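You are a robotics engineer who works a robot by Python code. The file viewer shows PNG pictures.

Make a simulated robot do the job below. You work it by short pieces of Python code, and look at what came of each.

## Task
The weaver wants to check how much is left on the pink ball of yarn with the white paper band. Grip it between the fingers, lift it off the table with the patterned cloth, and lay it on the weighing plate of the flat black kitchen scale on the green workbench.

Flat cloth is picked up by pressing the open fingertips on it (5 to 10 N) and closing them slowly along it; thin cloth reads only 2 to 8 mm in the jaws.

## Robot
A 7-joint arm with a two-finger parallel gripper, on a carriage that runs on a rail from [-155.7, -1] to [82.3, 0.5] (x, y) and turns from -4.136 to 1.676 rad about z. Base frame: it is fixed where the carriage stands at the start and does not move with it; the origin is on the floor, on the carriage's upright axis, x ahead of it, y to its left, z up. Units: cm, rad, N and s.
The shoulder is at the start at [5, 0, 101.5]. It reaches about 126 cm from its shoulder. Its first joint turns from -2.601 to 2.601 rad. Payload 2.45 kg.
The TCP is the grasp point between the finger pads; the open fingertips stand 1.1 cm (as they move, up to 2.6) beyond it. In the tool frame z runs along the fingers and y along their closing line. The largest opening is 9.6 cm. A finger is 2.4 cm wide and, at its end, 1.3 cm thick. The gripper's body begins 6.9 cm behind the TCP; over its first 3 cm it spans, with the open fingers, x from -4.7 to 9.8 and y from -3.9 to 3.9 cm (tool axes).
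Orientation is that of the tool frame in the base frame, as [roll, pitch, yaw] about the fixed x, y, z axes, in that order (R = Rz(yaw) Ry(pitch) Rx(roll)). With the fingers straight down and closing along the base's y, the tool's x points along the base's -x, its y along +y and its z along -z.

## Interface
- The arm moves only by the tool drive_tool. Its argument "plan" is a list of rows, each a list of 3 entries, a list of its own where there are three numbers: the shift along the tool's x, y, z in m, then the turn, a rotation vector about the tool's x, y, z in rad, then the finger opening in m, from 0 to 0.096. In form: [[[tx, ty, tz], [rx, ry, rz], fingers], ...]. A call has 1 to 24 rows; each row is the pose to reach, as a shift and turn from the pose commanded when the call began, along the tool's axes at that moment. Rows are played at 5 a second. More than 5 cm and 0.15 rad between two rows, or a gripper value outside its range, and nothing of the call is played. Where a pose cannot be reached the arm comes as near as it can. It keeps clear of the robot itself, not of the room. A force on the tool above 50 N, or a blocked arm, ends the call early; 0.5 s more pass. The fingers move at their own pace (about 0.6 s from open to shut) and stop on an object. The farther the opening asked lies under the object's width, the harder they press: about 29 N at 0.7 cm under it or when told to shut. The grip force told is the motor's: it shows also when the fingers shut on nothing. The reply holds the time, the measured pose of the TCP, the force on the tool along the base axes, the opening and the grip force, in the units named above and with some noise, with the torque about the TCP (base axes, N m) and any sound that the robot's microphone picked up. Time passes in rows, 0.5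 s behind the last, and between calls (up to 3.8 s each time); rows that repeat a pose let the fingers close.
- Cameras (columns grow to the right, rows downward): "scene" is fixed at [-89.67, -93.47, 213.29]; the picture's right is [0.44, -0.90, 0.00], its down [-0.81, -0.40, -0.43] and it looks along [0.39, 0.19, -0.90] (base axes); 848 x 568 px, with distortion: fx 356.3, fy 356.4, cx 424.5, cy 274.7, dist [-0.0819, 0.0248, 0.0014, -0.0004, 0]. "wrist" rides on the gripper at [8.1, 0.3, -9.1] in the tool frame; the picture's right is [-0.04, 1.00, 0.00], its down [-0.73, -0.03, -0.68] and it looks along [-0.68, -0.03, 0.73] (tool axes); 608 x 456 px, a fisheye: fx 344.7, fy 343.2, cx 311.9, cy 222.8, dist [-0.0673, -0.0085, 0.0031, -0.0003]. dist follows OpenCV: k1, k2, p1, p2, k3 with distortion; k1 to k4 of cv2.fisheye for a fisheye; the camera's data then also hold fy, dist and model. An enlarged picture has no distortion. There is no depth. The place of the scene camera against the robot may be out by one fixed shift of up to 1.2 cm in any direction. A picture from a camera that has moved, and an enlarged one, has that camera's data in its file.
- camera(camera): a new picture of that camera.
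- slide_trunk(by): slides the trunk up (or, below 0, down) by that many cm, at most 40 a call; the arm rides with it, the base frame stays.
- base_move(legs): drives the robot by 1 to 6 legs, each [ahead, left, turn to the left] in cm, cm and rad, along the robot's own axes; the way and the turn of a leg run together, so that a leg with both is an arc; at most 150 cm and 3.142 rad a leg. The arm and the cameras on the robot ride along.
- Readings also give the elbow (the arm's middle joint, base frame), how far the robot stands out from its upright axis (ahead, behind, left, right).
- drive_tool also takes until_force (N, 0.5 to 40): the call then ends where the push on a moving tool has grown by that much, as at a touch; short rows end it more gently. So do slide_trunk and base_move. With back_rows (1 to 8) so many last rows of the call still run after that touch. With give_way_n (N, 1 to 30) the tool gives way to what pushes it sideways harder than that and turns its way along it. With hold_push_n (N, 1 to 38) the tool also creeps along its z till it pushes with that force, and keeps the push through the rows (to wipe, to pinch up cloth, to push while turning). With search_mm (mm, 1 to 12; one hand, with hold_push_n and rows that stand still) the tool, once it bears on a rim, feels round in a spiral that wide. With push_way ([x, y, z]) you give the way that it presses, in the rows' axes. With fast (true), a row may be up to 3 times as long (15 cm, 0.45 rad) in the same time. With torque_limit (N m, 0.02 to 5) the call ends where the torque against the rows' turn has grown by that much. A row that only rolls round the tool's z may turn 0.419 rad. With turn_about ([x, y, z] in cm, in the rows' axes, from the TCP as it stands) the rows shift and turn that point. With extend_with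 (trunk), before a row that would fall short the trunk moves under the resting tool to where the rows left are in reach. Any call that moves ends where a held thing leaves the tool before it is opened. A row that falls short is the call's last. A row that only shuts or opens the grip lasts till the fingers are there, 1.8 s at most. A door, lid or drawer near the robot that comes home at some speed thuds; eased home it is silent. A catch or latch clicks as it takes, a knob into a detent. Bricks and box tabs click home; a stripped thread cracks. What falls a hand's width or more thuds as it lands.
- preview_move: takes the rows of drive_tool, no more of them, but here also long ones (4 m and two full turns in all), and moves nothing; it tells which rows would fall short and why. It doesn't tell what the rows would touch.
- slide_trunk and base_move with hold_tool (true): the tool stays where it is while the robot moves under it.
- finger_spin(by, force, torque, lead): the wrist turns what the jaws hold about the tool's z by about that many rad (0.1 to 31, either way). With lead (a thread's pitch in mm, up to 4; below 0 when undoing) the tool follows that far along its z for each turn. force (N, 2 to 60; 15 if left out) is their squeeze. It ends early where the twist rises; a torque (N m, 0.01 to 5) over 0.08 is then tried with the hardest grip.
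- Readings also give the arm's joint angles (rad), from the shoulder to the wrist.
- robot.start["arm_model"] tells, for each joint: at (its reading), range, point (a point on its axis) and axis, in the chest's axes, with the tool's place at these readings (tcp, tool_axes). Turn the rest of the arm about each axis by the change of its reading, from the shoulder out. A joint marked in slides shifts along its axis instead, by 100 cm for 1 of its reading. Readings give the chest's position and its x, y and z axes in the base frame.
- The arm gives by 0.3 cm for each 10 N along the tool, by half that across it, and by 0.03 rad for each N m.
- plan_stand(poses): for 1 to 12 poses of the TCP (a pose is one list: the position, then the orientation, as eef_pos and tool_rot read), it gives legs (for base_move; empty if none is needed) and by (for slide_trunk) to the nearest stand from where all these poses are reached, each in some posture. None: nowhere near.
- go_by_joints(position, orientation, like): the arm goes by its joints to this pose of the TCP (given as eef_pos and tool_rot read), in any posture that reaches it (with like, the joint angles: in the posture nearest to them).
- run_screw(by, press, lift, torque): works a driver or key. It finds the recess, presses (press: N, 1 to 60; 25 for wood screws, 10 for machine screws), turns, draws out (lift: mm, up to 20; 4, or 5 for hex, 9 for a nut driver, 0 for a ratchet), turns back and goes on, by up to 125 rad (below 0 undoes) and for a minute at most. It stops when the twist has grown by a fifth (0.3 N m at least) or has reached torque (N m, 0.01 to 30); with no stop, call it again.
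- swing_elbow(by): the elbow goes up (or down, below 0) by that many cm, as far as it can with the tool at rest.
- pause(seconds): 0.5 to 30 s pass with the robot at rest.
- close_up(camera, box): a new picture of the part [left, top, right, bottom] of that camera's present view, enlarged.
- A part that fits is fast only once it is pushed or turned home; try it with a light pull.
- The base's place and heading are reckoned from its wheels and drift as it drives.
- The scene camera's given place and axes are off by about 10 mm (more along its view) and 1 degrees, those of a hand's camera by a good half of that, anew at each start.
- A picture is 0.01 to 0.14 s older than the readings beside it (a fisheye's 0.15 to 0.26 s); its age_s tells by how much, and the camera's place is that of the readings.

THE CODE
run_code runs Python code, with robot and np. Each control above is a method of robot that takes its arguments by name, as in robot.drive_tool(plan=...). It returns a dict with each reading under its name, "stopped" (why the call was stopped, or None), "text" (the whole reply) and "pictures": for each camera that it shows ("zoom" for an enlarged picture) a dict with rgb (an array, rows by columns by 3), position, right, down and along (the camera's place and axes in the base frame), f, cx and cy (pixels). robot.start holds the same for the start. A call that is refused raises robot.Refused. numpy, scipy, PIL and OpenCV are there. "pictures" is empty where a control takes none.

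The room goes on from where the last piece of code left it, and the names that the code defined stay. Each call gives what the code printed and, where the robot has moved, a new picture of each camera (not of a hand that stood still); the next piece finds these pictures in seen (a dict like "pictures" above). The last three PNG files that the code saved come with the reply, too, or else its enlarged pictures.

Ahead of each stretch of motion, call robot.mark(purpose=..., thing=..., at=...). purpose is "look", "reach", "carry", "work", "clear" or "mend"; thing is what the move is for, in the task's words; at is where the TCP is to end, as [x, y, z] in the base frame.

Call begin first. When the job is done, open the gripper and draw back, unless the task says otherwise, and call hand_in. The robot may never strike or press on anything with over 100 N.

Request:
begin()

```text
The code runs in /workdir/runs/start0.
t: 0.0
eef_pos: [-5.19, -75.1, 112.26]
tool_rot: [-3.141, 0.0, -3.141]
contact_force: [-0.8, 0.5, 0.0]
moment: [0.0, 0.04, -0.03]
finger_gap: 9.59
gripper_force: 0.1
joint angles: [1.707, 1.976, 0.19, 0.175, 0.0, -1.976, -1.707]
elbow: [-3.99, -66.16, 130.05]
trunk travel left (down, up): [-52.0, 19.0]
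robot x, y, heading: [0.0, -0.11, -0.002]
stands out: [103.4, 176.7, 22.0, 82.0]
chest position: [0.01, -0.12, 101.34]
chest axes: [[1.0, 0.0, 0.0], [0.0, 1.0, 0.0], [0.0, 0.0, 1.0]]
at 0 s; pictures: scene, wrist
```

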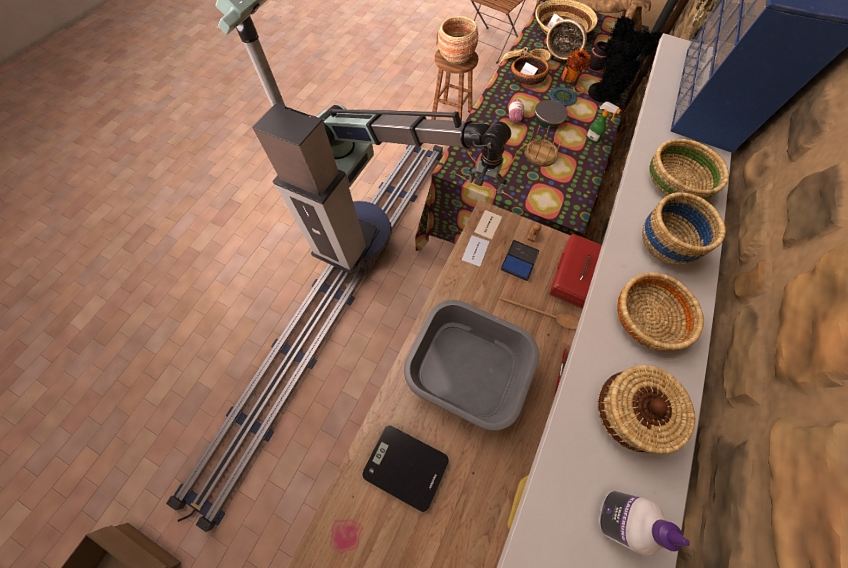

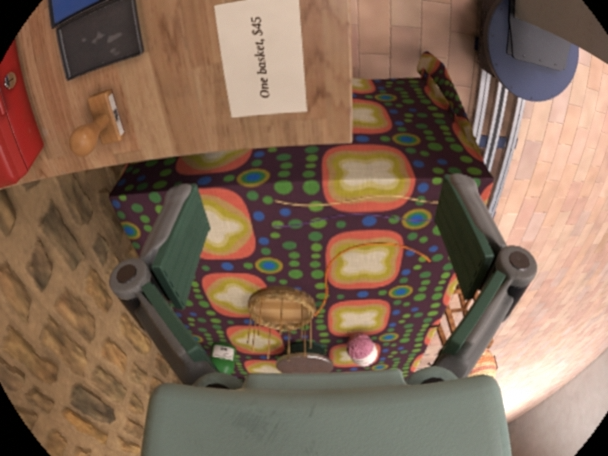

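```python
print(robot.start.keys())
for k,v in robot.start.items():
    if k not in('pictures',): print(k, v)
for c,p in robot.start['pictures'].items():
    print(c,{k:v for k,v in p.items() if k!='rgb'})
from PIL import Image
z1=robot.close_up(camera='scene',box=[470,70,610,180])
z2=robot.close_up(camera='scene',box=[330,400,500,540])
z3=robot.close_up(camera='wrist',box=[280,290,410,390])
for z in (z1,z2,z3): print({k:(v if k!='rgb' else v.shape) for k,v in z['pictures']['zoom'].items()})
```

```text
dict_keys(['stopped', 'text', 't', 'eef_pos', 'tool_rot', 'contact_force', 'moment', 'finger_gap', 'gripper_force', 'joint angles', 'elbow', 'trunk travel left (down, up)', 'robot x, y, heading', 'stands out', 'chest position', 'chest axes', 'pictures', 'arm_model'])
stopped None
text t: 0.0
eef_pos: [-5.19, -75.1, 112.26]
tool_rot: [-3.141, 0.0, -3.141]
contact_force: [-0.8, 0.5, 0.0]
moment: [0.0, 0.04, -0.03]
finger_gap: 9.59
gripper_force: 0.1
joint angles: [1.707, 1.976, 0.19, 0.175, 0.0, -1.976, -1.707]
elbow: [-3.99, -66.16, 130.05]
trunk travel left (down, up): [-52.0, 19.0]
robot x, y, heading: [0.0, -0.11, -0.002]
stands out: [103.4, 176.7, 22.0, 82.0]
chest position: [0.01, -0.12, 101.34]
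chest axes: [[1.0, 0.0, 0.0], [0.0, 1.0, 0.0], [0.0, 0.0, 1.0]]
t 0.0
eef_pos [-5.19, -75.1, 112.26]
tool_rot [-3.141, 0.0, -3.141]
contact_force [-0.8, 0.5, 0.0]
moment [0.0, 0.04, -0.03]
finger_gap 9.59
gripper_force 0.1
joint angles [1.707, 1.976, 0.19, 0.175, 0.0, -1.976, -1.707]
elbow [-3.99, -66.16, 130.05]
trunk travel left (down, up) [-52.0, 19.0]
robot x, y, heading [0.0, -0.11, -0.002]
stands out [103.4, 176.7, 22.0, 82.0]
chest position [0.01, -0.12, 101.34]
chest axes [[1.0, 0.0, 0.0], [0.0, 1.0, 0.0], [0.0, 0.0, 1.0]]
arm_model {'at': [1.70676, 1.97624, 0.18989, 0.17471, 0.0, -1.97624, -1.70693], 'range': [[-2.56563, 2.56563], [0.66323, 2.40855], [0.0, 0.29671], [0.0, 0.29671], [-2.86234, 2.86234], [-2.00713, 2.00713], [-3.00197, 3.00197]], 'point': [[5.0, 0.0, -13.0], [5.0, 0.0, 0.0], [-1.6, -48.25, 20.91], [-4.03, -65.98, 28.59], [-4.03, -65.98, 28.59], [-5.28, -75.08, 32.53], [-5.28, -75.08, 26.03]], 'axis': [[0.0, 0.0, -1.0], [-0.9908, 0.1356, 0.0], [-0.1246, -0.9104, 0.3945], [-0.1246, -0.9104, 0.3945], [-0.1246, -0.9104, 0.3945], [-0.9908, 0.1356, 0.0], [0.0, 0.0, -1.0]], 'slides': [False, False, True, True, False, False, False], 'tcp': [-5.28, -75.08, 10.87], 'tool_axes': [[-1.0, 0.0, 0.0], [0.0, 1.0, 0.0], [0.0, 0.0, -1.0]]}
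scene {'position': array([-89.67, -93.47, 213.29]), 'right': array([ 0.4401, -0.8979,  0.    ]), 'down': array([-0.8096, -0.3968, -0.4325]), 'along': array([ 0.3883,  0.1903, -0.9016]), 'f': 356.3, 'cx': 424.5, 'cy': 274.7, 'fy': 356.4, 'dist': array([-0.0819,  0.0248,  0.0014, -0.0004,  0.    ]), 'model': 'radial', 'age_s': 0.041}
wrist {'position': array([-13.39, -74.67, 121.24]), 'right': array([ 3.940e-02,  9.992e-01, -2.000e-04]), 'down': array([ 0.7333, -0.0288,  0.6792]), 'along': array([ 0.6788, -0.0269, -0.7339]), 'f': 344.7, 'cx': 311.9, 'cy': 222.8, 'fy': 343.2, 'dist': array([-0.0673, -0.0085,  0.0031, -0.0003]), 'model': 'fisheye', 'age_s': 0.175}
{'position': array([-89.67, -93.47, 213.29]), 'right': array([ 0.4401, -0.8979,  0.    ]), 'down': array([-0.8096, -0.3968, -0.4325]), 'along': array([ 0.3883,  0.1903, -0.9016]), 'f': 1709.0, 'cx': -152.4, 'cy': 1029.6, 'age_s': 0.041, 'rgb': (572, 848, 3)}
{'position': array([-89.67, -93.47, 213.29]), 'right': array([ 0.4401, -0.8979,  0.    ]), 'down': array([-0.8096, -0.3968, -0.4325]), 'along': array([ 0.3883,  0.1903, -0.9016]), 'f': 1357.1, 'cx': 461.5, 'cy': -481.2, 'age_s': 0.041, 'rgb': (572, 848, 3)}
{'position': array([-13.39, -74.67, 121.24]), 'right': array([ 3.940e-02,  9.992e-01, -2.000e-04]), 'down': array([ 0.7333, -0.0288,  0.6792]), 'along': array([ 0.6788, -0.0269, -0.7339]), 'f': 1407.3, 'cx': 145.0, 'cy': -232.8, 'age_s': 0.175, 'rgb': (608, 608, 3)}
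at 0 s; pictures: 002_zoom.png, 003_zoom.png, 004_zoom.png
```

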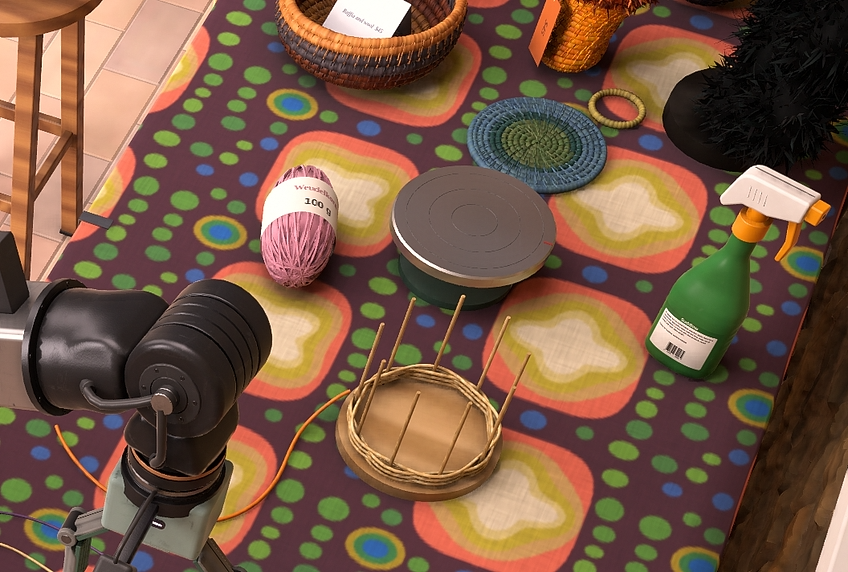

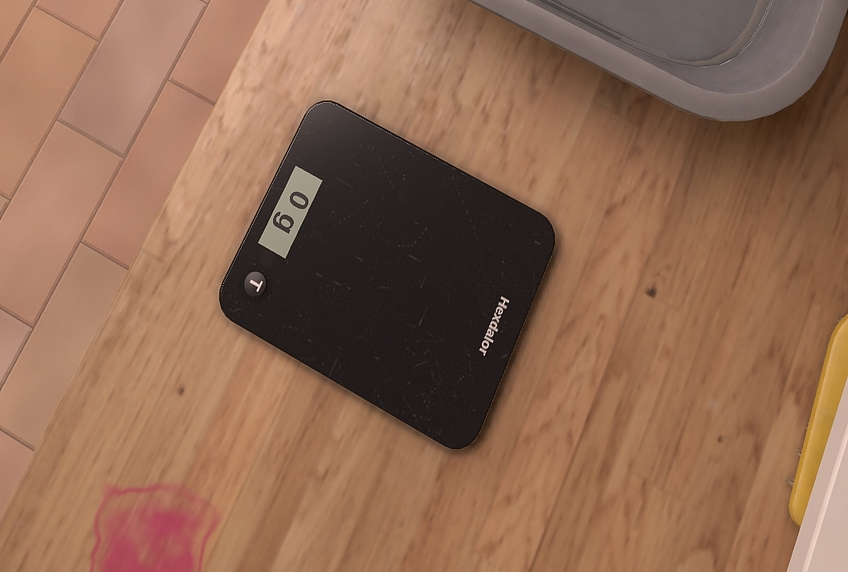

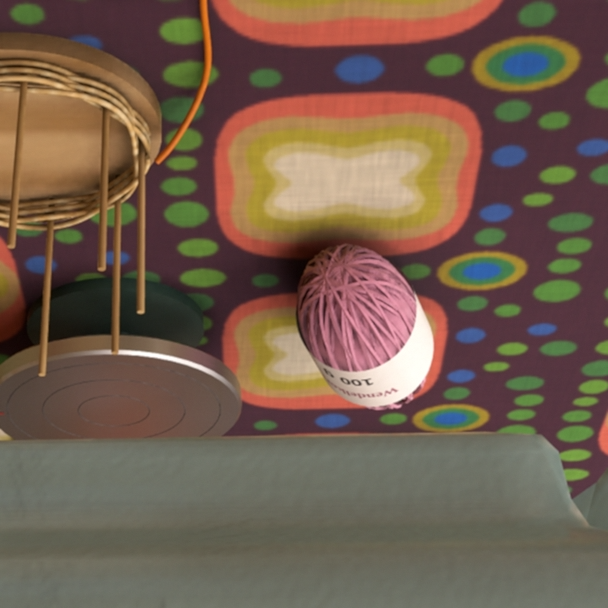

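```python
import cv2
from scipy.spatial.transform import Rotation as Rot
def ray(p,u,v):
    fy=p.get('fy',p['f'])
    K=np.array([[p['f'],0,p['cx']],[0,fy,p['cy']],[0,0,1.]])
    pt=np.array([[[u,v]]],float)
    if p.get('model')=='fisheye': x,y=cv2.fisheye.undistortPoints(pt,K,np.array(p['dist'],float))[0,0]
    elif p.get('dist') is not None: x,y=cv2.undistortPoints(pt,K,np.array(p['dist'],float))[0,0]
    else: x,y=(u-p['cx'])/p['f'],(v-p['cy'])/fy
    d=np.array(p['right'])*x+np.array(p['down'])*y+np.array(p['along'])
    return np.array(p['position'],float),d/np.linalg.norm(d)
def onz(p,u,v,z):
    o,d=ray(p,u,v); return o+d*(z-o[2])/d[2]
def tri(*obs):
    A=np.zeros((3,3));b=np.zeros(3);rs=[ray(*o) for o in obs]
    for o,d in rs:
        M=np.eye(3)-np.outer(d,d);A+=M;b+=M@o
    X=np.linalg.solve(A,b)
    return X.round(2),[round(float(np.linalg.norm(np.cross(X-o,d))),2) for o,d in rs]
def proj(p,X):
    X=np.atleast_2d(np.array(X,float))-np.array(p['position'])
    c=np.stack([X@np.array(p['right']),X@np.array(p['down']),X@np.array(p['along'])],1)
    fy=p.get('fy',p['f'])
    K=np.array([[p['f'],0,p['cx']],[0,fy,p['cy']],[0,0,1.]])
    if p.get('model')=='fisheye': return cv2.fisheye.projectPoints(c[None],np.zeros(3),np.zeros(3),K,np.array(p['dist'],float))[0][0]
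    return cv2.projectPoints(c,np.zeros(3),np.zeros(3),K,np.array(p.get('dist',np.zeros(5)),float))[0][:,0]
S0=robot.start['pictures']['scene'];W0=robot.start['pictures']['wrist']
Z1,Z2,Z3=[z['pictures']['zoom'] for z in (z1,z2,z3)]
print('yarn pole',tri((Z1,293,272),(Z3,333,275)))
print('yarn centre',tri((Z1,300,226),(Z3,365,327)))
print('100',tri((Z1,314,201),(Z3,355,382)))
print('blue dot',tri((Z1,218,231),(Z3,482,271)))
print('blue dot2',tri((Z1,292,104),(Z3,450,418)))
print('turntable',tri((Z1,476,219),(Z3,114,412)))
z4=robot.close_up(camera='scene',box=[440,180,580,290])
z5=robot.close_up(camera='wrist',box=[40,0,380,200])
Z4,Z5=[z['pictures']['zoom'] for z in (z4,z5)]
```

```text
yarn pole (array([ 82.49, -66.01,  71.66]), [1.07, 1.07])
yarn centre (array([ 89.04, -63.84,  72.47]), [1.53, 1.53])
100 (array([ 87.94, -64.98,  77.01]), [1.36, 1.36])
blue dot (array([ 87.24, -54.79,  69.46]), [1.48, 1.48])
blue dot2 (array([112.56, -54.8 ,  69.77]), [1.74, 1.74])
turntable (array([ 96.98, -82.63,  74.72]), [1.28, 1.28])
at 0 s; pictures: 005_zoom.png, 006_zoom.png
```

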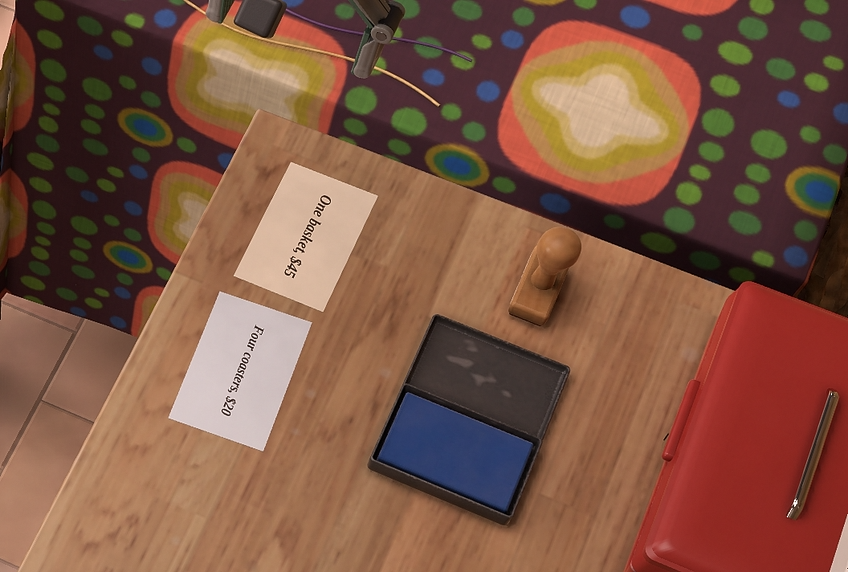

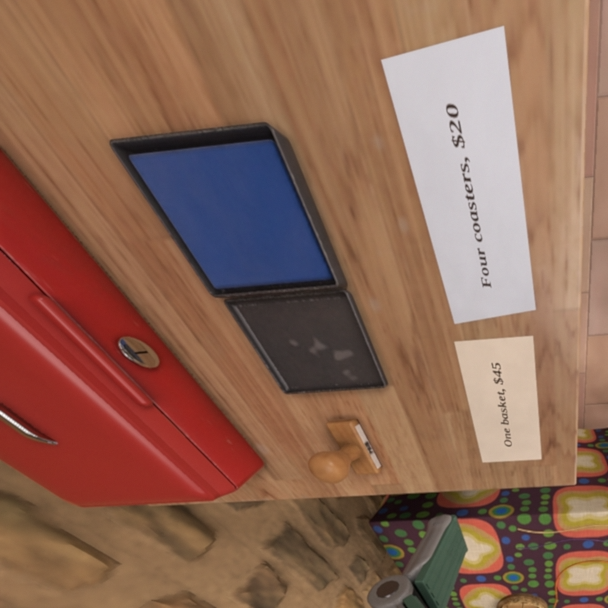

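```python
pairs=[((259,110),(577,484)),((292,162),(541,459)),((378,195),(482,462)),((324,311),(455,341)),((234,276),(534,336)),((219,291),(535,310)),((311,322),(455,323)),((263,450),(382,60)),((169,417),(504,27))]
for a,b in pairs: print(tri((Z4,*a),(Z5,*b)))
for z in (88,90,92,94):
    print(z,[onz(Z2,*q,z).round(1) for q in [(316,94),(563,218),(466,457),(211,309)]])
print(proj(S0,[-5.19,-75.1,112.26]))
z6=robot.close_up(camera='scene',box=[450,120,530,200])
z7=robot.close_up(camera='scene',box=[200,0,560,300])
z8=robot.close_up(camera='wrist',box=[100,100,500,400])
Z6,Z7,Z8=[z['pictures']['zoom'] for z in (z6,z7,z8)]
```

```text
(array([  1.95, -72.55,  94.58]), [1.05, 1.05])
(array([  0.72, -76.57,  90.9 ]), [1.0, 1.0])
(array([  1.89, -84.25,  89.01]), [0.91, 0.91])
(array([-11.07, -84.16,  90.36]), [0.94, 0.94])
(array([-11.43, -76.59,  91.31]), [0.86, 0.86])
(array([-13.23, -76.22,  91.41]), [0.7, 0.7])
(array([-12.42, -83.68,  90.47]), [0.84, 0.84])
(array([-24.42, -84.63,  90.56]), [0.72, 0.72])
(array([-24.99, -77.16,  90.99]), [0.65, 0.65])
88 [array([-89.9, -79.8,  88. ]), array([ -89.2, -102.5,   88. ]), array([-107.4, -102.5,   88. ]), array([-107.5,  -79.9,   88. ])]
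90 [array([-89.9, -80. ,  90. ]), array([ -89.2, -102.4,   90. ]), array([-107.1, -102.4,   90. ]), array([-107.2,  -80.1,   90. ])]
92 [array([-89.9, -80.2,  92. ]), array([ -89.2, -102.2,   92. ]), array([-106.8, -102.3,   92. ]), array([-107. ,  -80.3,   92. ])]
94 [array([-89.9, -80.5,  94. ]), array([ -89.2, -102.1,   94. ]), array([-106.6, -102.1,   94. ]), array([-106.7,  -80.5,   94. ])]
[[481.88267143 185.96033675]]
at 0 s; pictures: 007_zoom.png, 008_zoom.png, 009_zoom.png
```

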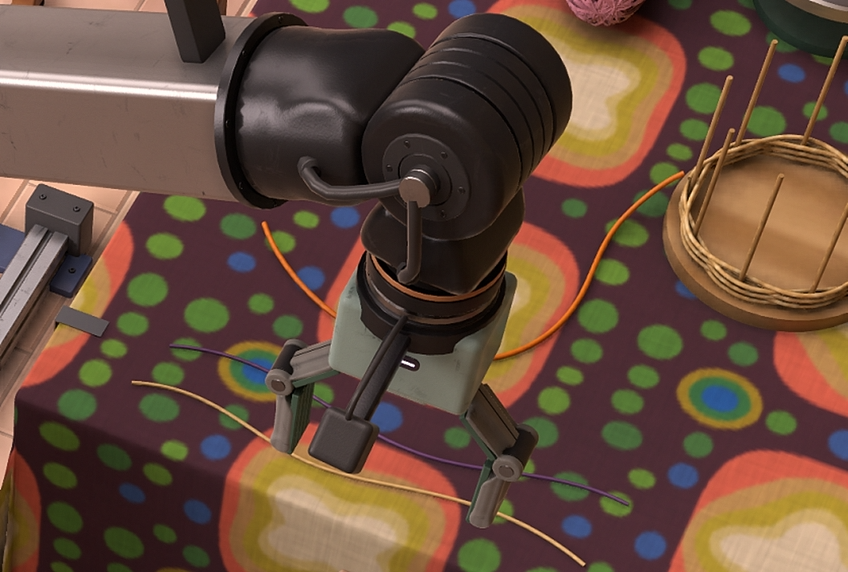

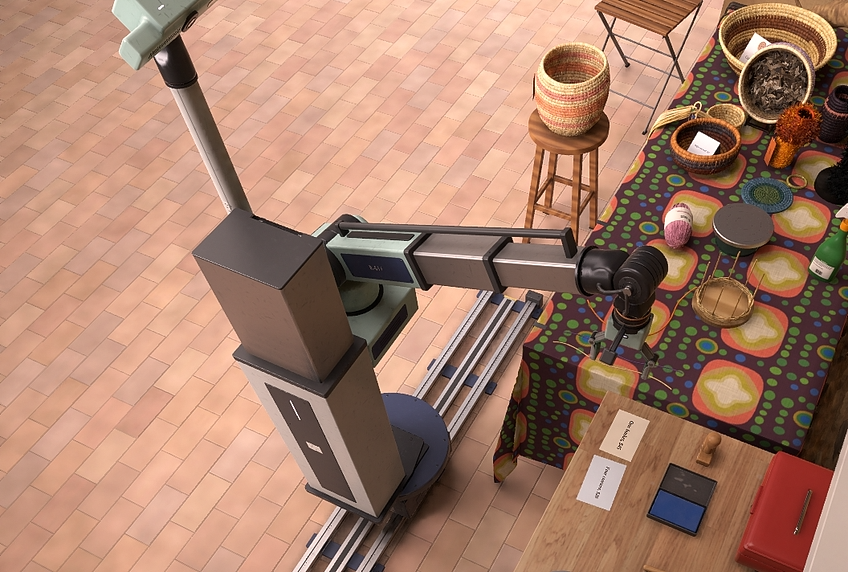

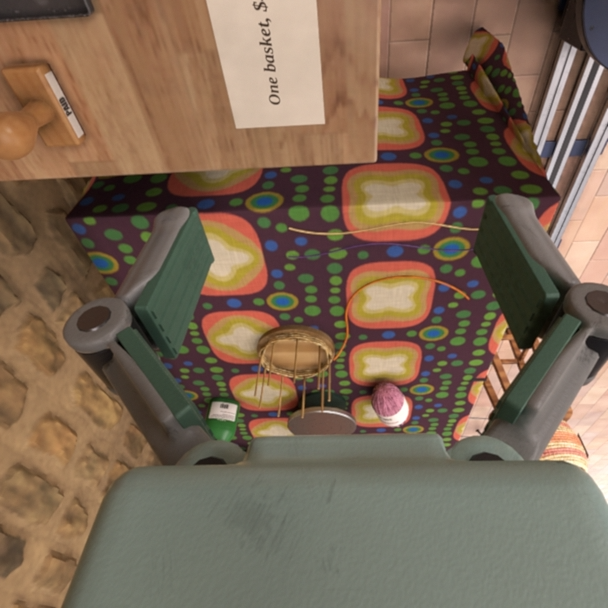

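```python
robot.mark(purpose='reach',thing='pink ball of yarn',at=[59.8,-75.1,112.3])
r=robot.base_move(legs=[[65,0,0]])
print(r['text'])
W1=robot.camera(camera='wrist')['pictures']['wrist']
c=proj(W1,[88,-64,74])[0];print(c)
Z9=robot.close_up(camera='wrist',box=[int(c[0]-75),int(c[1]-75),int(c[0]+75),int(c[1]+75)])['pictures']['zoom']
```

```text
t: 3.5
eef_pos: [60.12, -74.76, 112.29]
tool_rot: [-3.141, -0.001, -3.137]
contact_force: [0.3, 0.6, -1.2]
moment: [0.03, 0.02, 0.0]
finger_gap: 9.59
gripper_force: 0.1
joint angles: [1.707, 1.976, 0.19, 0.175, -0.002, -1.976, -1.707]
elbow: [61.07, -65.55, 129.9]
trunk travel left (down, up): [-52.0, 19.0]
robot x, y, heading: [64.76, 0.45, 0.006]
stands out: [38.6, 241.5, 22.0, 82.1]
chest position: [65.04, 0.4, 101.36]
chest axes: [[1.0, 0.0058, -0.0007], [-0.0058, 1.0, 0.0002], [0.0007, -0.0002, 1.0]]
[379.01506376 189.36115453]
at 3 s; pictures: scene, wrist, 012_zoom.png
```

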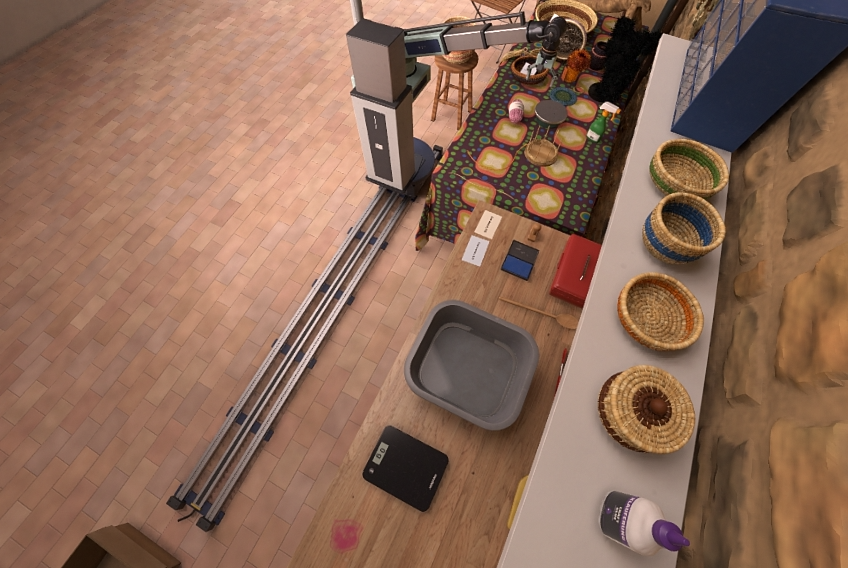

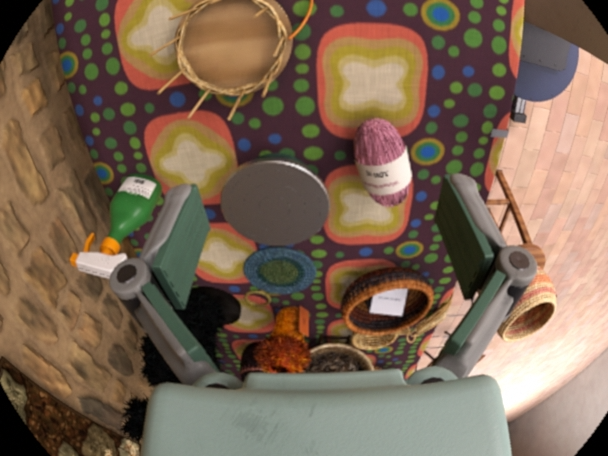

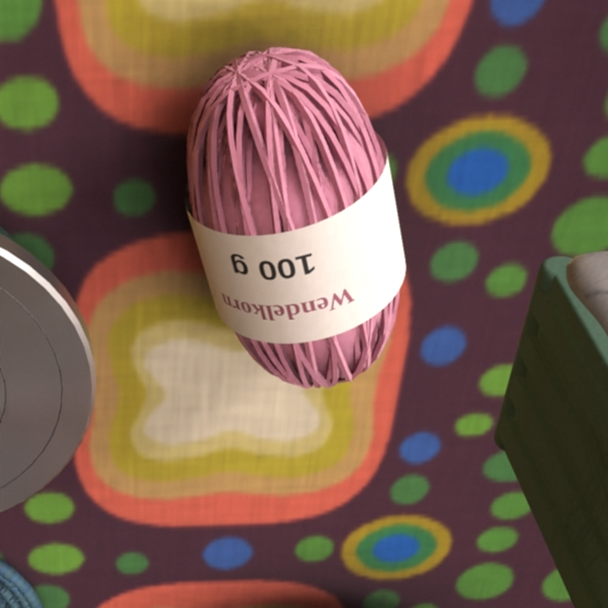

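```python
print('100',tri((Z9,287,267),(Z3,356,382)),tri((Z9,287,267),(Z1,314,201)))
print('blue',tri((Z9,478,170),(Z3,482,271)),tri((Z9,478,170),(Z1,218,231)))
print('blue2',tri((Z9,396,548),(Z3,450,418)),tri((Z9,396,548),(Z1,292,104)))
print('blue3',tri((Z9,227,552),(Z3,333,421)),tri((Z9,227,552),(Z1,368,128)))
print('green',tri((Z9,134,197),(Z3,265,281)))
print('blue4',tri((Z9,443,346),(Z3,470,336)))
print('centre',tri((Z9,296,217),(Z3,365,327)),tri((Z9,296,217),(Z1,300,226)))
for z in (75,77,79):
    print(z,[onz(Z9,*q,z).round(1) for q in [(187,203),(386,155),(405,262),(215,313),(262,47),(328,388),(296,217)]])
```

```text
100 (array([ 80.58, -64.79,  80.27]), [0.44, 0.44]) (array([ 76.36, -67.34,  86.  ]), [0.8, 0.8])
blue (array([ 81.33, -54.97,  72.18]), [0.46, 0.46]) (array([ 77.86, -57.95,  77.57]), [0.38, 0.38])
blue2 (array([106.3 , -54.53,  72.13]), [0.45, 0.45]) (array([ 92.28, -60.12,  84.48]), [0.23, 0.23])
blue3 (array([105.84, -64.34,  72.47]), [0.52, 0.52]) (array([ 92.07, -68.31,  84.63]), [1.03, 1.03])
green (array([ 81.94, -70.32,  72.45]), [0.45, 0.45])
blue4 (array([ 91.29, -54.66,  72.22]), [0.46, 0.46])
centre (array([ 80.72, -63.78,  76.45]), [0.48, 0.48]) (array([ 76.74, -66.48,  82.31]), [0.86, 0.86])
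75 [array([ 80.7, -68.7,  75. ]), array([ 78.7, -60.5,  75. ]), array([ 84.1, -58.8,  75. ]), array([ 86.6, -67.1,  75. ]), array([ 73.8, -66.1,  75. ]), array([ 91.3, -61.3,  75. ]), array([ 81.6, -63.9,  75. ])]
77 [array([ 79.5, -68.9,  77. ]), array([ 77.6, -61.1,  77. ]), array([ 82.7, -59.5,  77. ]), array([ 85.1, -67.4,  77. ]), array([ 72.9, -66.5,  77. ]), array([ 89.6, -61.9,  77. ]), array([ 80.3, -64.4,  77. ])]
79 [array([ 78.2, -69.2,  79. ]), array([ 76.4, -61.7,  79. ]), array([ 81.3, -60.2,  79. ]), array([ 83.6, -67.7,  79. ]), array([ 71.9, -66.8,  79. ]), array([ 87.9, -62.5,  79. ]), array([ 79. , -64.8,  79. ])]
at 3 s; pictures: none, as the robot has not moved
```

```python
def Rof(r): return Rot.from_euler('xyz',r['tool_rot'])
def Rdown(yaw): return Rot.from_euler('xyz',[np.pi,0,np.pi+yaw])
def rows_from(r,pts,rots,gaps):
    p0=np.array(r['eef_pos']);R0=Rof(r)
    return [[(R0.inv().apply(np.array(p)-p0)/100).tolist(),(R0.inv()*R).as_rotvec().tolist(),float(g)] for p,R,g in zip(pts,rots,gaps)]
def bez(ctrl,s):
    c=[np.array(x,float) for x in ctrl]
    while len(c)>1: c=[a*(1-s)+b*s for a,b in zip(c[:-1],c[1:])]
    return c[0]
def path(r,ctrl,R1,gap,n):
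    ctrl=[r['eef_pos']]+list(ctrl);R0=Rof(r);dv=(R0.inv()*R1).as_rotvec()
    ss=np.linspace(0,1,400);P=np.array([bez(ctrl,s) for s in ss]);L=np.r_[0,np.cumsum(np.linalg.norm(np.diff(P,axis=0),axis=1))]
    t=np.arange(1,n+1)/n;e=(1-np.cos(np.pi*t))/2
    pts=[bez(ctrl,np.interp(x*L[-1],L,ss)) for x in e]
    return rows_from(r,pts,[R0*Rot.from_rotvec(dv*x) for x in e],[gap]*n)
print('turntable',tri((W1,275,203),(Z3,114,412)), onz(W1,330,203,79))
pre=[80.5,-64.2,88.5]
plan=path(r,[[80.5,-64.2,102],pre],Rdown(np.radians(15.5)),0.096,13)
pv=robot.preview_move(plan=plan);print(pv['text'])
robot.mark(purpose='reach',thing='pink ball of yarn',at=pre)
r=robot.drive_tool(plan=plan);print(r['text'])
W2=robot.camera(camera='wrist')['pictures']['wrist']
Z10=robot.close_up(camera='wrist',box=[170,0,470,280])['pictures']['zoom']
```

```text
turntable (array([ 85.5 , -81.03,  80.07]), [0.31, 0.31]) [ 86.74381892 -72.78534203  79.        ]
every row is in reach
t: 6.4
eef_pos: [80.17, -64.06, 88.44]
tool_rot: [-3.141, -0.003, -2.871]
contact_force: [-0.6, -0.9, 0.6]
moment: [0.01, 0.01, -0.04]
finger_gap: 9.59
gripper_force: 0.0
joint angles: [1.415, 1.703, 0.106, 0.093, -0.003, -1.702, -1.681]
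elbow: [78.53, -54.14, 108.65]
joints allow a turn about the tool's z of: [4.538, -1.222]
trunk travel left (down, up): [-52.0, 19.0]
robot x, y, heading: [64.51, 0.25, 0.005]
stands out: [38.6, 241.4, 22.0, 71.4]
chest position: [64.73, 0.34, 101.41]
chest axes: [[1.0, 0.0059, 0.0], [-0.0059, 1.0, 0.0], [0.0, 0.0, 1.0]]
at 6 s; pictures: scene, wrist, 017_zoom.png
```

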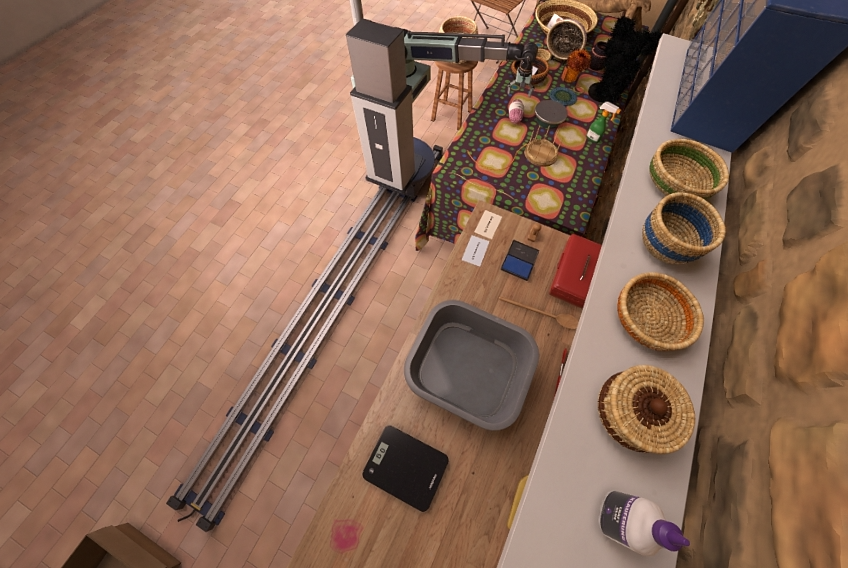

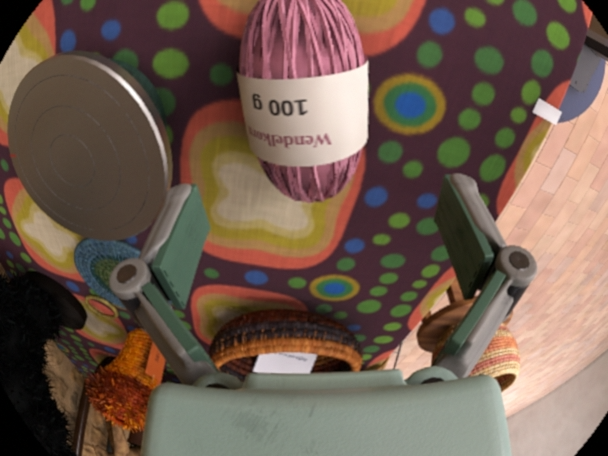

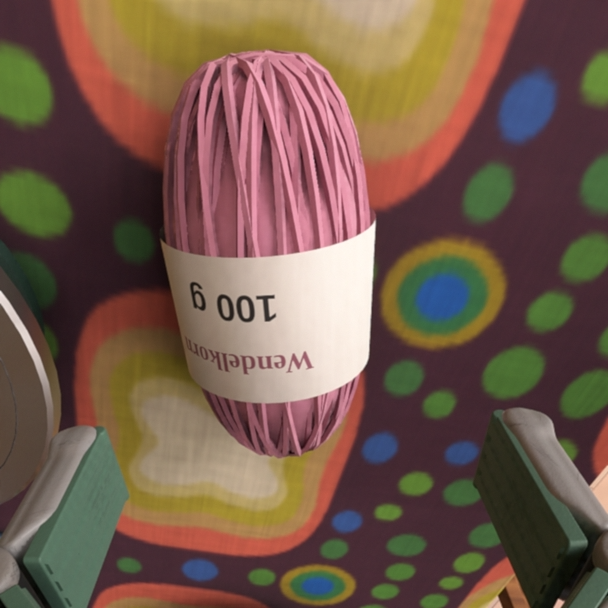

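```python
print('100',tri((Z9,287,267),(Z10,246,309)),tri((Z9,287,267),(Z10,246,309),(Z3,356,382)))
print('blue',tri((Z9,478,170),(Z10,442,296)))
print('blue2',tri((Z9,396,548),(Z10,317,586)))
print('blue3',tri((Z9,227,552),(Z10,199,570)))
print('blue4',tri((Z9,443,346),(Z10,380,447)))
p0=np.array(r['eef_pos']);R0=Rof(r)
for z in (76,76.5,77):
    print(z,[R0.inv().apply(onz(Z10,*q,z)-p0).round(2)[:2] for q in [(160,237),(376,222),(369,364),(188,372),(262,50),(285,458)]])
# fingers in picture
for q in [(103,427),(497,411),(130,495),(473,478)]:
    o,d=ray(Z10,*q);o=R0.inv().apply(o-p0);d=R0.inv().apply(d);x=1.2 if q[1]<450 else -1.2
    print((o+d*(x-o[0])/d[0]).round(2))
```

```text
100 (array([ 78.94, -65.58,  82.35]), [0.17, 0.17]) (array([ 79.76, -65.08,  80.79]), [0.45, 0.4, 0.64])
blue (array([ 79.39, -56.8 ,  75.23]), [0.14, 0.14])
blue2 (array([111.87, -52.97,  66.92]), [0.01, 0.01])
blue3 (array([107.34, -64.72,  70.77]), [0.25, 0.25])
blue4 (array([ 83.71, -58.96,  81.39]), [0.2, 0.2])
76 [array([ 1.95, -4.69]), array([2.18, 3.78]), array([-3.95,  3.98]), array([-4.05, -4.58]), array([ 7.39, -0.3 ]), array([-9.5 , -0.16])]
76.5 [array([ 2.1 , -4.57]), array([2.32, 3.71]), array([-3.67,  3.9 ]), array([-3.77, -4.46]), array([ 7.41, -0.28]), array([-9.09, -0.15])]
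77 [array([ 2.24, -4.46]), array([2.46, 3.63]), array([-3.39,  3.81]), array([-3.48, -4.34]), array([ 7.43, -0.27]), array([-8.68, -0.13])]
[ 1.2  -4.13  0.8 ]
[1.2  5.14 0.95]
[-1.2  -4.11  0.99]
[-1.2   5.19  1.27]
at 6 s; pictures: none, as the robot has not moved
```

```python
def ortho(p,z,xr=(55,125),yr=(-105,-42),s=10):
    xs=np.arange(xr[0],xr[1],1/s);ys=np.arange(yr[0],yr[1],1/s)
    X,Y=np.meshgrid(xs,ys,indexing='ij')
    uv=proj(p,np.stack([X.ravel(),Y.ravel(),np.full(X.size,z)],1)).reshape(*X.shape,2).astype(np.float32)
    return cv2.remap(np.asarray(p['rgb']),uv[...,0],uv[...,1],cv2.INTER_CUBIC)
ims=[ortho(p,72.3) for p in (W0,W1,W2)]
Image.fromarray(np.hstack(ims)).save('o.png')
for q in [(127,274),(519,260),(246,375),(402,370),(192,185),(444,177)]:
    o,d=ray(W2,*q);o=R0.inv().apply(o-p0);d=R0.inv().apply(d)
    print(q,(o+d*(1.2-o[0])/d[0]).round(2),(o+d*(-6.9-o[2])/d[2]).round(2))
Z11=robot.close_up(camera='scene',box=[480,50,580,130])['pictures']['zoom']
Image.fromarray(Z11['rgb']).save('z11.png')
```

```text
(127, 274) [ 1.2  -5.36 -3.47] [ 5.55 -1.76 -6.9 ]
(519, 260) [ 1.2   6.34 -3.36] [ 5.6   2.57 -6.9 ]
(246, 375) [ 1.2  -1.3  -6.26] [ 2.85 -0.9  -6.9 ]
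(402, 370) [ 1.2   2.08 -6.24] [ 2.89  1.67 -6.9 ]
(192, 185) [ 1.2  -4.28  0.79] [ 6.68 -0.59 -6.9 ]
(444, 177) [1.2  4.98 0.83] [ 6.69  1.35 -6.9 ]
at 6 s; pictures: o.png, z11.png
```

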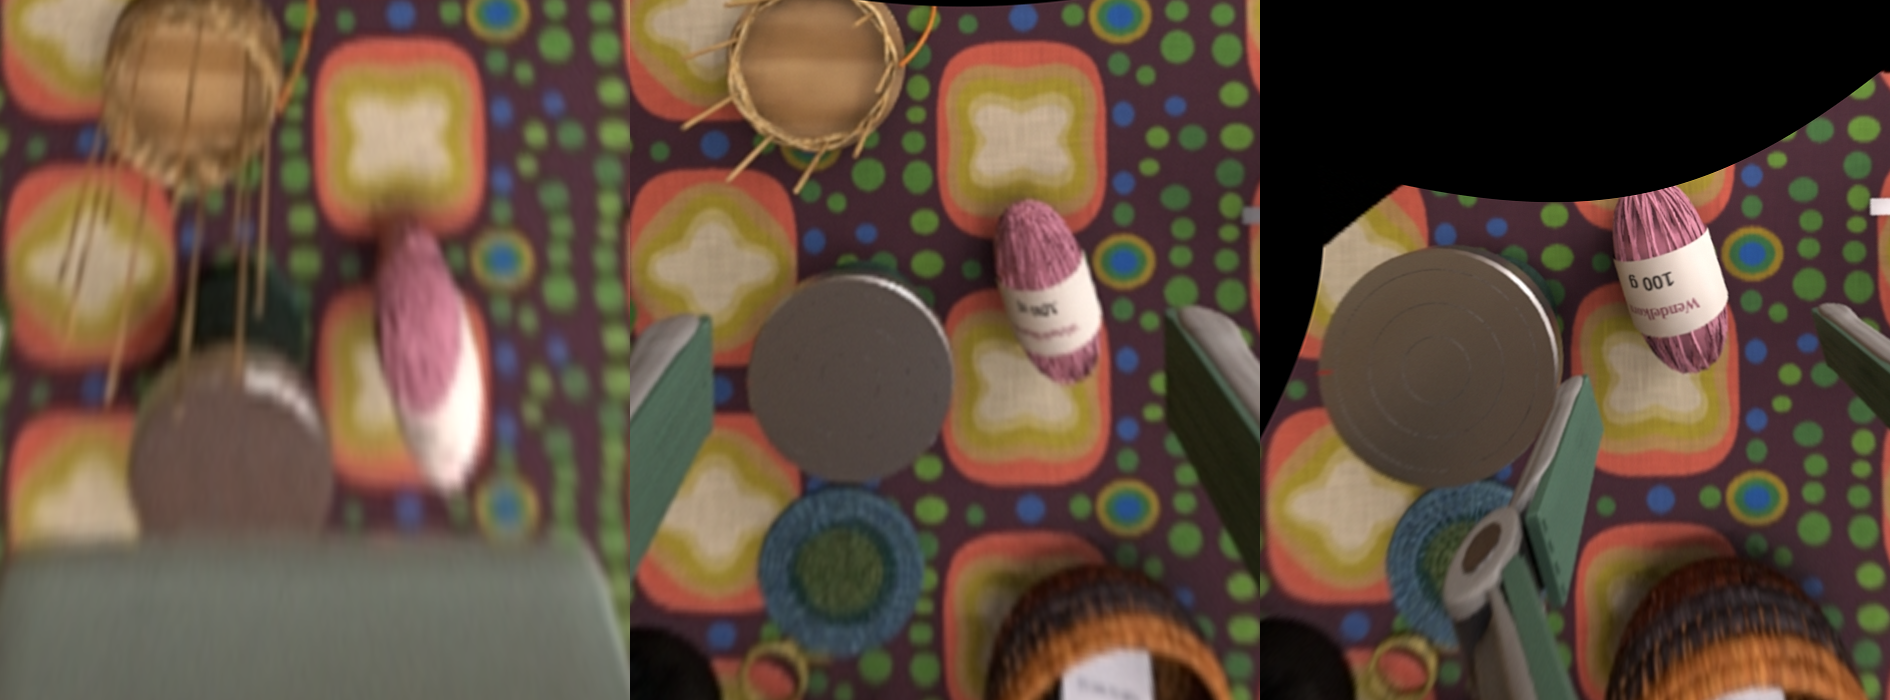

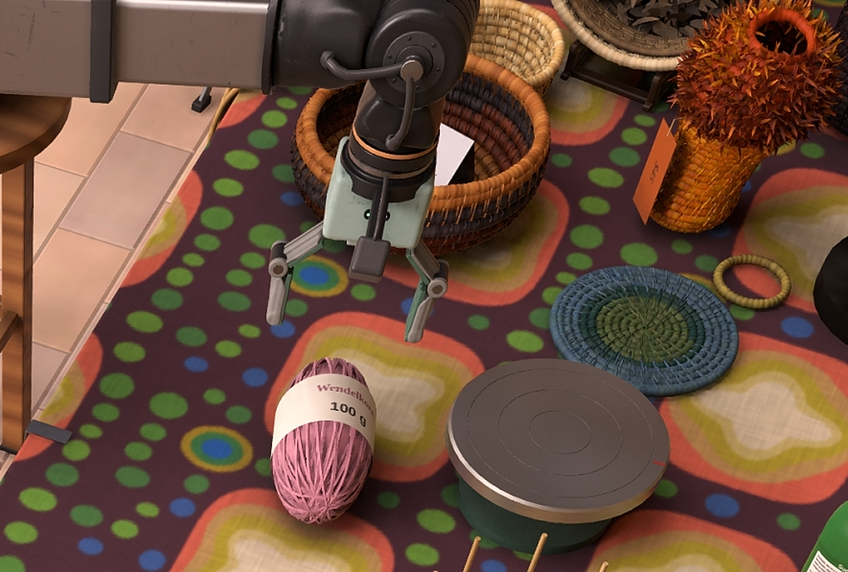

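```python
g=p0+R0.apply([-0.9,-0.85,0]);g[2]=75.9
print(g)
Rg=Rdown(np.radians(16.3))
plan=path(r,[[g[0],g[1],86],[g[0],g[1],83],g],Rg,0.096,8)
plan+= [[plan[-1][0],plan[-1][1],0.096],[plan[-1][0],plan[-1][1],0.07]]
robot.mark(purpose='reach',thing='pink ball of yarn',at=g.round(1).tolist())
r=robot.drive_tool(plan=plan);print(r['text'])
```

```text
[ 81.26445608 -64.63849897  75.9       ]
t: 9.2
eef_pos: [81.33, -64.67, 76.25]
tool_rot: [3.139, 0.004, -2.854]
contact_force: [0.2, 0.8, 4.7]
mean force: [-0.11, 0.63, 1.77]
moment: [0.0, 0.02, -0.01]
finger_gap: 7.17
gripper_force: 4.2
joint angles: [1.401, 1.518, 0.108, 0.094, 0.005, -1.522, -1.682]
elbow: [79.87, -54.78, 98.34]
joints allow a turn about the tool's z of: [4.538, -1.222]
trunk travel left (down, up): [-52.0, 19.0]
robot x, y, heading: [64.51, 0.25, 0.005]
stands out: [38.6, 241.4, 22.0, 70.8]
chest position: [64.73, 0.37, 101.41]
chest axes: [[1.0, 0.0059, 0.0001], [-0.0059, 1.0, -0.0003], [-0.0001, 0.0003, 1.0]]
at 9 s; pictures: scene, wrist
```

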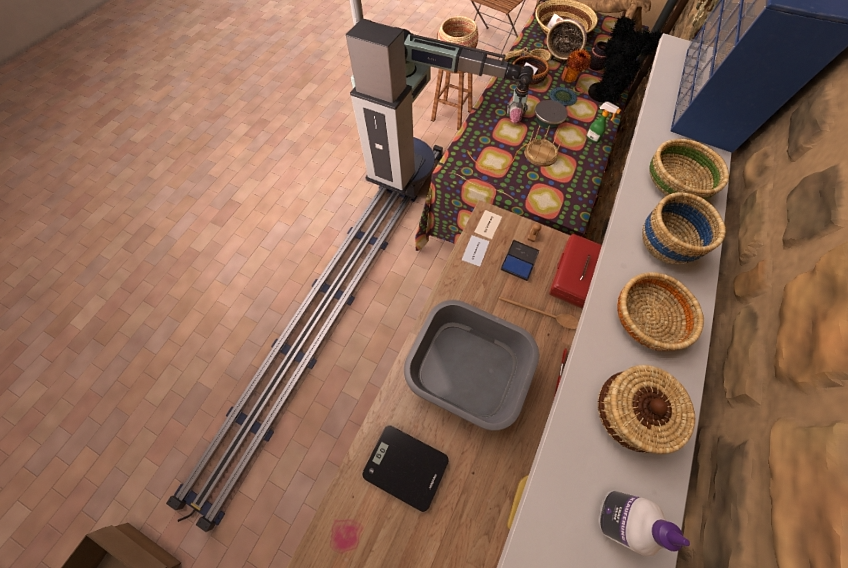

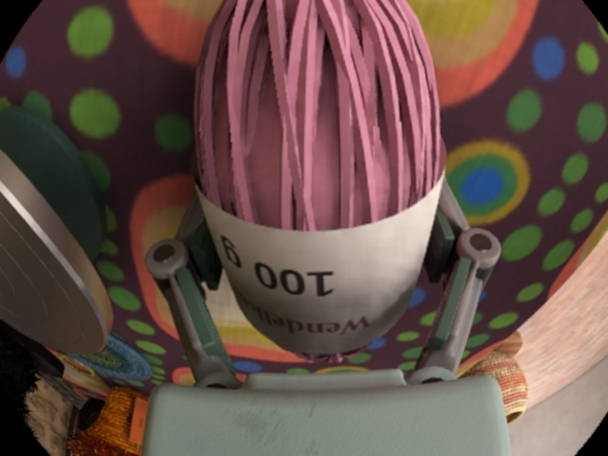

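```python
c=robot.close_up(camera='scene',box=[480,60,570,135]);print(c['text'])
W3=seen['wrist']
print('blue',tri((W3,482,185),(W2,409,104)),tri((W3,482,185),(W2,409,104),(Z9,478,170)))
print('100',tri((W3,290,281),(W2,286,108)))
print('green',tri((W3,97,112),(W2,172,62)), tri((W3,548,58),(W2,441,21)))
for z in (100,105):
    print('tub',z,[onz(S0,*q,z).round(0) for q in [(445,300),(538,340),(505,430),(405,380)]])
for z in (130,140,150):
    print('shelf',z,[onz(S0,*q,z).round(0) for q in [(662,35),(580,322),(499,566)]])
c=robot.close_up(camera='scene',box=[280,280,600,568])
```

```text
6.96 times; it has an f, cx and cy of its own
blue (array([ 80.27, -56.02,  72.49]), [0.03, 0.03]) (array([ 80.35, -56.04,  72.85]), [0.27, 0.22, 0.48])
100 (array([ 79.71, -65.55,  80.36]), [0.06, 0.06])
green (array([ 80.43, -74.98,  72.66]), [0.02, 0.02]) (array([ 72.56, -55.93,  72.42]), [0.01, 0.01])
tub 100 [array([-46., -80., 100.]), array([ -46., -113.,  100.]), array([ -76., -113.,  100.]), array([-76., -80., 100.])]
tub 105 [array([-48., -81., 105.]), array([ -48., -112.,  105.]), array([ -77., -113.,  105.]), array([-77., -81., 105.])]
shelf 130 [array([  91., -116.,  130.]), array([ -48., -116.,  130.]), array([-103., -116.,  130.])]
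shelf 140 [array([  69., -114.,  140.]), array([ -53., -113.,  140.]), array([-102., -113.,  140.])]
shelf 150 [array([  47., -111.,  150.]), array([ -58., -111.,  150.]), array([-100., -111.,  150.])]
at 9 s; pictures: 022_zoom.png, 023_zoom.png
```

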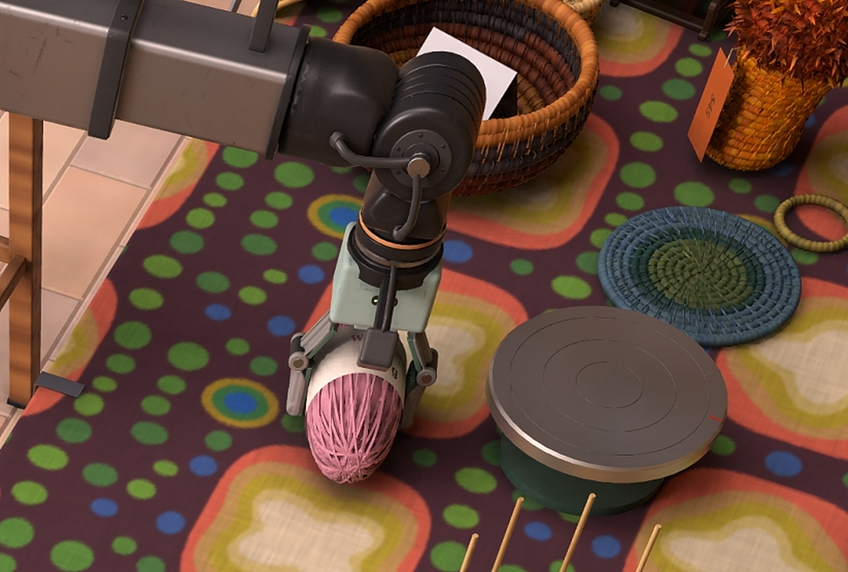

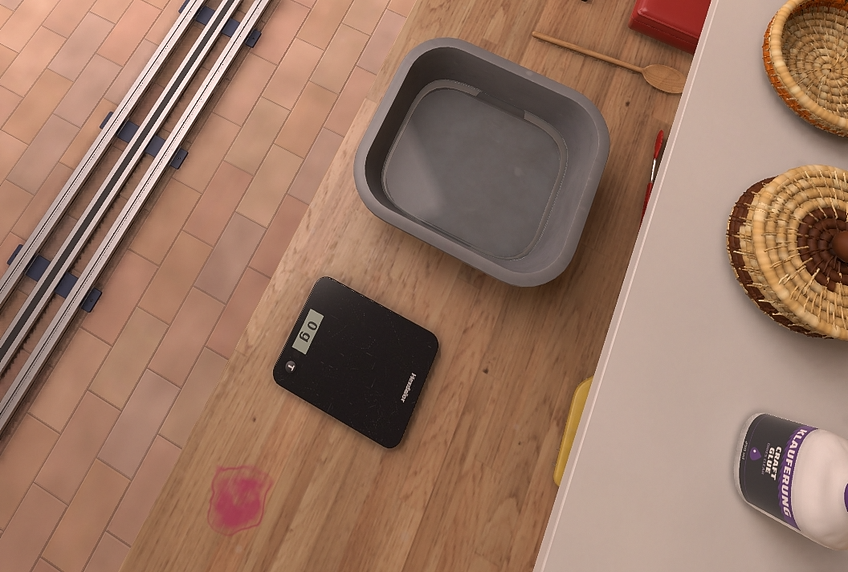

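```python
from scipy.optimize import least_squares
def tp(pos,rot,v): return np.array(pos)+Rot.from_euler('xyz',rot).apply(v)
st=robot.start
obs=[(Z6,(283,449),tp(st['eef_pos'],st['tool_rot'],[0.9,5.4,0.9])),(Z6,(480,523),tp(st['eef_pos'],st['tool_rot'],[0.9,-5.4,0.9])),
 (Z11,(274,322),tp([80.17,-64.06,88.44],[-3.141,-0.003,-2.871],[0.9,5.4,0.9])),(Z11,(413,339),tp([80.17,-64.06,88.44],[-3.141,-0.003,-2.871],[0.9,-5.4,0.9])),
 (Z1,(218,231),np.array([80.4,-56.45,72.5])),(Z1,(292,104),np.array([104.9,-55.6,72.5]))]
def adj(p,x):
    q=dict(p);R=Rot.from_rotvec(x[3:6]);q['position']=np.array(p['position'])+x[:3]
    for k in('right','down','along'): q[k]=R.apply(p[k])
    return q
def fit(obs):
    def res(x):
        e=[]
        for p,uv,X in obs:
            o,d=ray(adj(p,x),*uv);e+=list(np.cross(X-o,d)/0.3)
        for a,b in pairs:
            e+=list((onz(adj(Z4,x),*a,x[6])-onz(Z5,*b,x[6])+np.array([0,0.45,0]))[:2]/0.6)
        return np.r_[e,x[:3]/1.0,x[3:6]/0.015]
    s=least_squares(res,np.r_[np.zeros(6),91],x_scale=[1,1,1,.01,.01,.01,1],diff_step=None);return s
s=fit(obs);print(s.x.round(3),np.abs(s.fun).max())
xs=s.x
print([onz(adj(Z2,xs),*q,xs[6]+2).round(1) for q in [(316,94),(563,218),(466,457),(211,309),(390,270),(290,212),(256,285)]])
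carry=[51.5,-90.0,117]
plan=path(r,[[81.3,-64.7,100],[79,-68,109],carry],Rof(r),0.064,17)
plan=[[[0,0,0],[0,0,0],0.064]]+plan
print(robot.preview_move(plan=plan)['text'])
P=np.array([p[0] for p in plan]);print(np.linalg.norm(np.diff(P,axis=0),axis=1).round(3))
```

```text
[ 4.8900e-01  6.6400e-01  9.0000e-03 -2.0000e-03  1.0000e-02  7.0000e-03
  8.9991e+01] 1.3290777538979626
[array([-90.7, -79.8,  92. ]), array([ -89.9, -101.8,   92. ]), array([-107.5, -101.9,   92. ]), array([-107.8,  -80. ,   92. ]), array([-99.2, -91.2,  92. ]), array([-99.2, -82.2,  92. ]), array([-104.8,  -82.3,   92. ])]
every row is in reach
[0.005 0.016 0.026 0.036 0.044 0.05  0.055 0.058 0.059 0.058 0.055 0.05
 0.044 0.036 0.026 0.016 0.005]
at 9 s; pictures: scene, wrist
```

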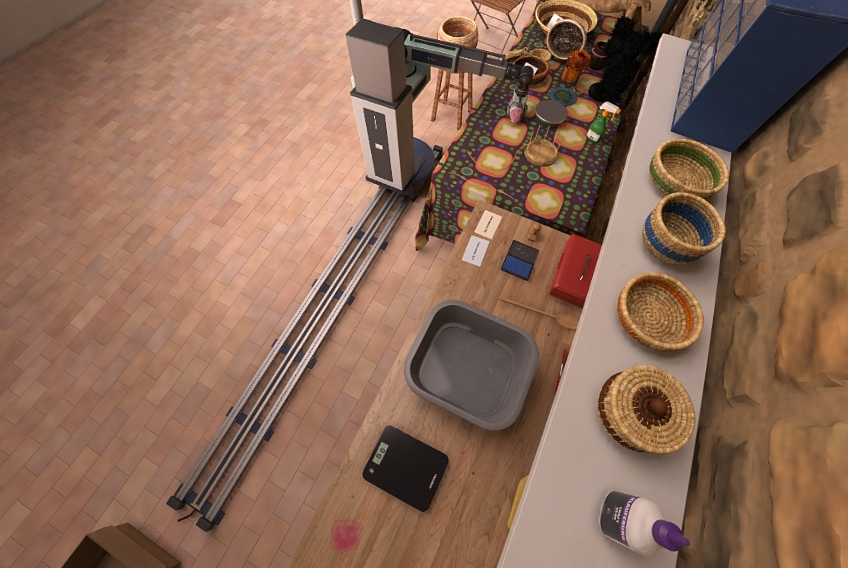

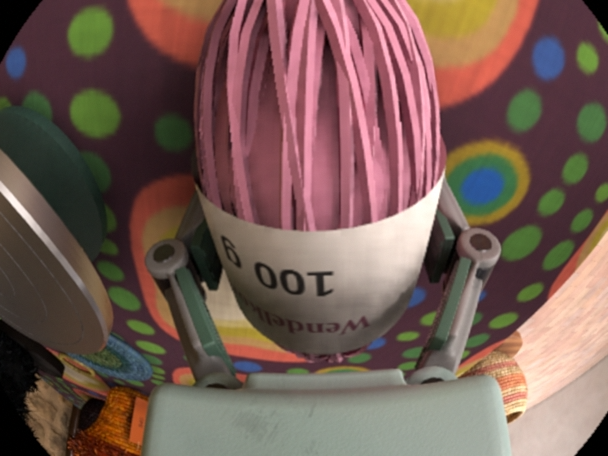

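```python
carry=[51.0,-90.5,117]
plan=[[[0,0,0],[0,0,0],0.064]]+path(r,[[81.3,-64.7,100],[79,-68,109],carry],Rof(r),0.064,22)
robot.mark(purpose='carry',thing='pink ball of yarn',at=carry)
r=robot.drive_tool(plan=plan);print(r['text'])
```

```text
t: 14.8
eef_pos: [51.2, -90.31, 116.91]
tool_rot: [3.138, 0.007, -2.854]
contact_force: [-0.2, -0.7, -1.4]
moment: [0.03, -0.02, -0.01]
finger_gap: 6.24
gripper_force: 3.3
joint angles: [1.78, 1.951, 0.276, 0.264, 0.003, -1.958, -2.059]
elbow: [52.98, -81.56, 134.66]
joints allow a turn about the tool's z of: [5.061, -0.873]
trunk travel left (down, up): [-52.0, 19.0]
robot x, y, heading: [64.51, 0.25, 0.005]
stands out: [38.6, 241.4, 22.0, 95.8]
chest position: [64.73, 0.33, 101.4]
chest axes: [[1.0, 0.0059, 0.0], [-0.0059, 1.0, 0.0001], [0.0, -0.0001, 1.0]]
at 15 s; pictures: scene, wrist
```

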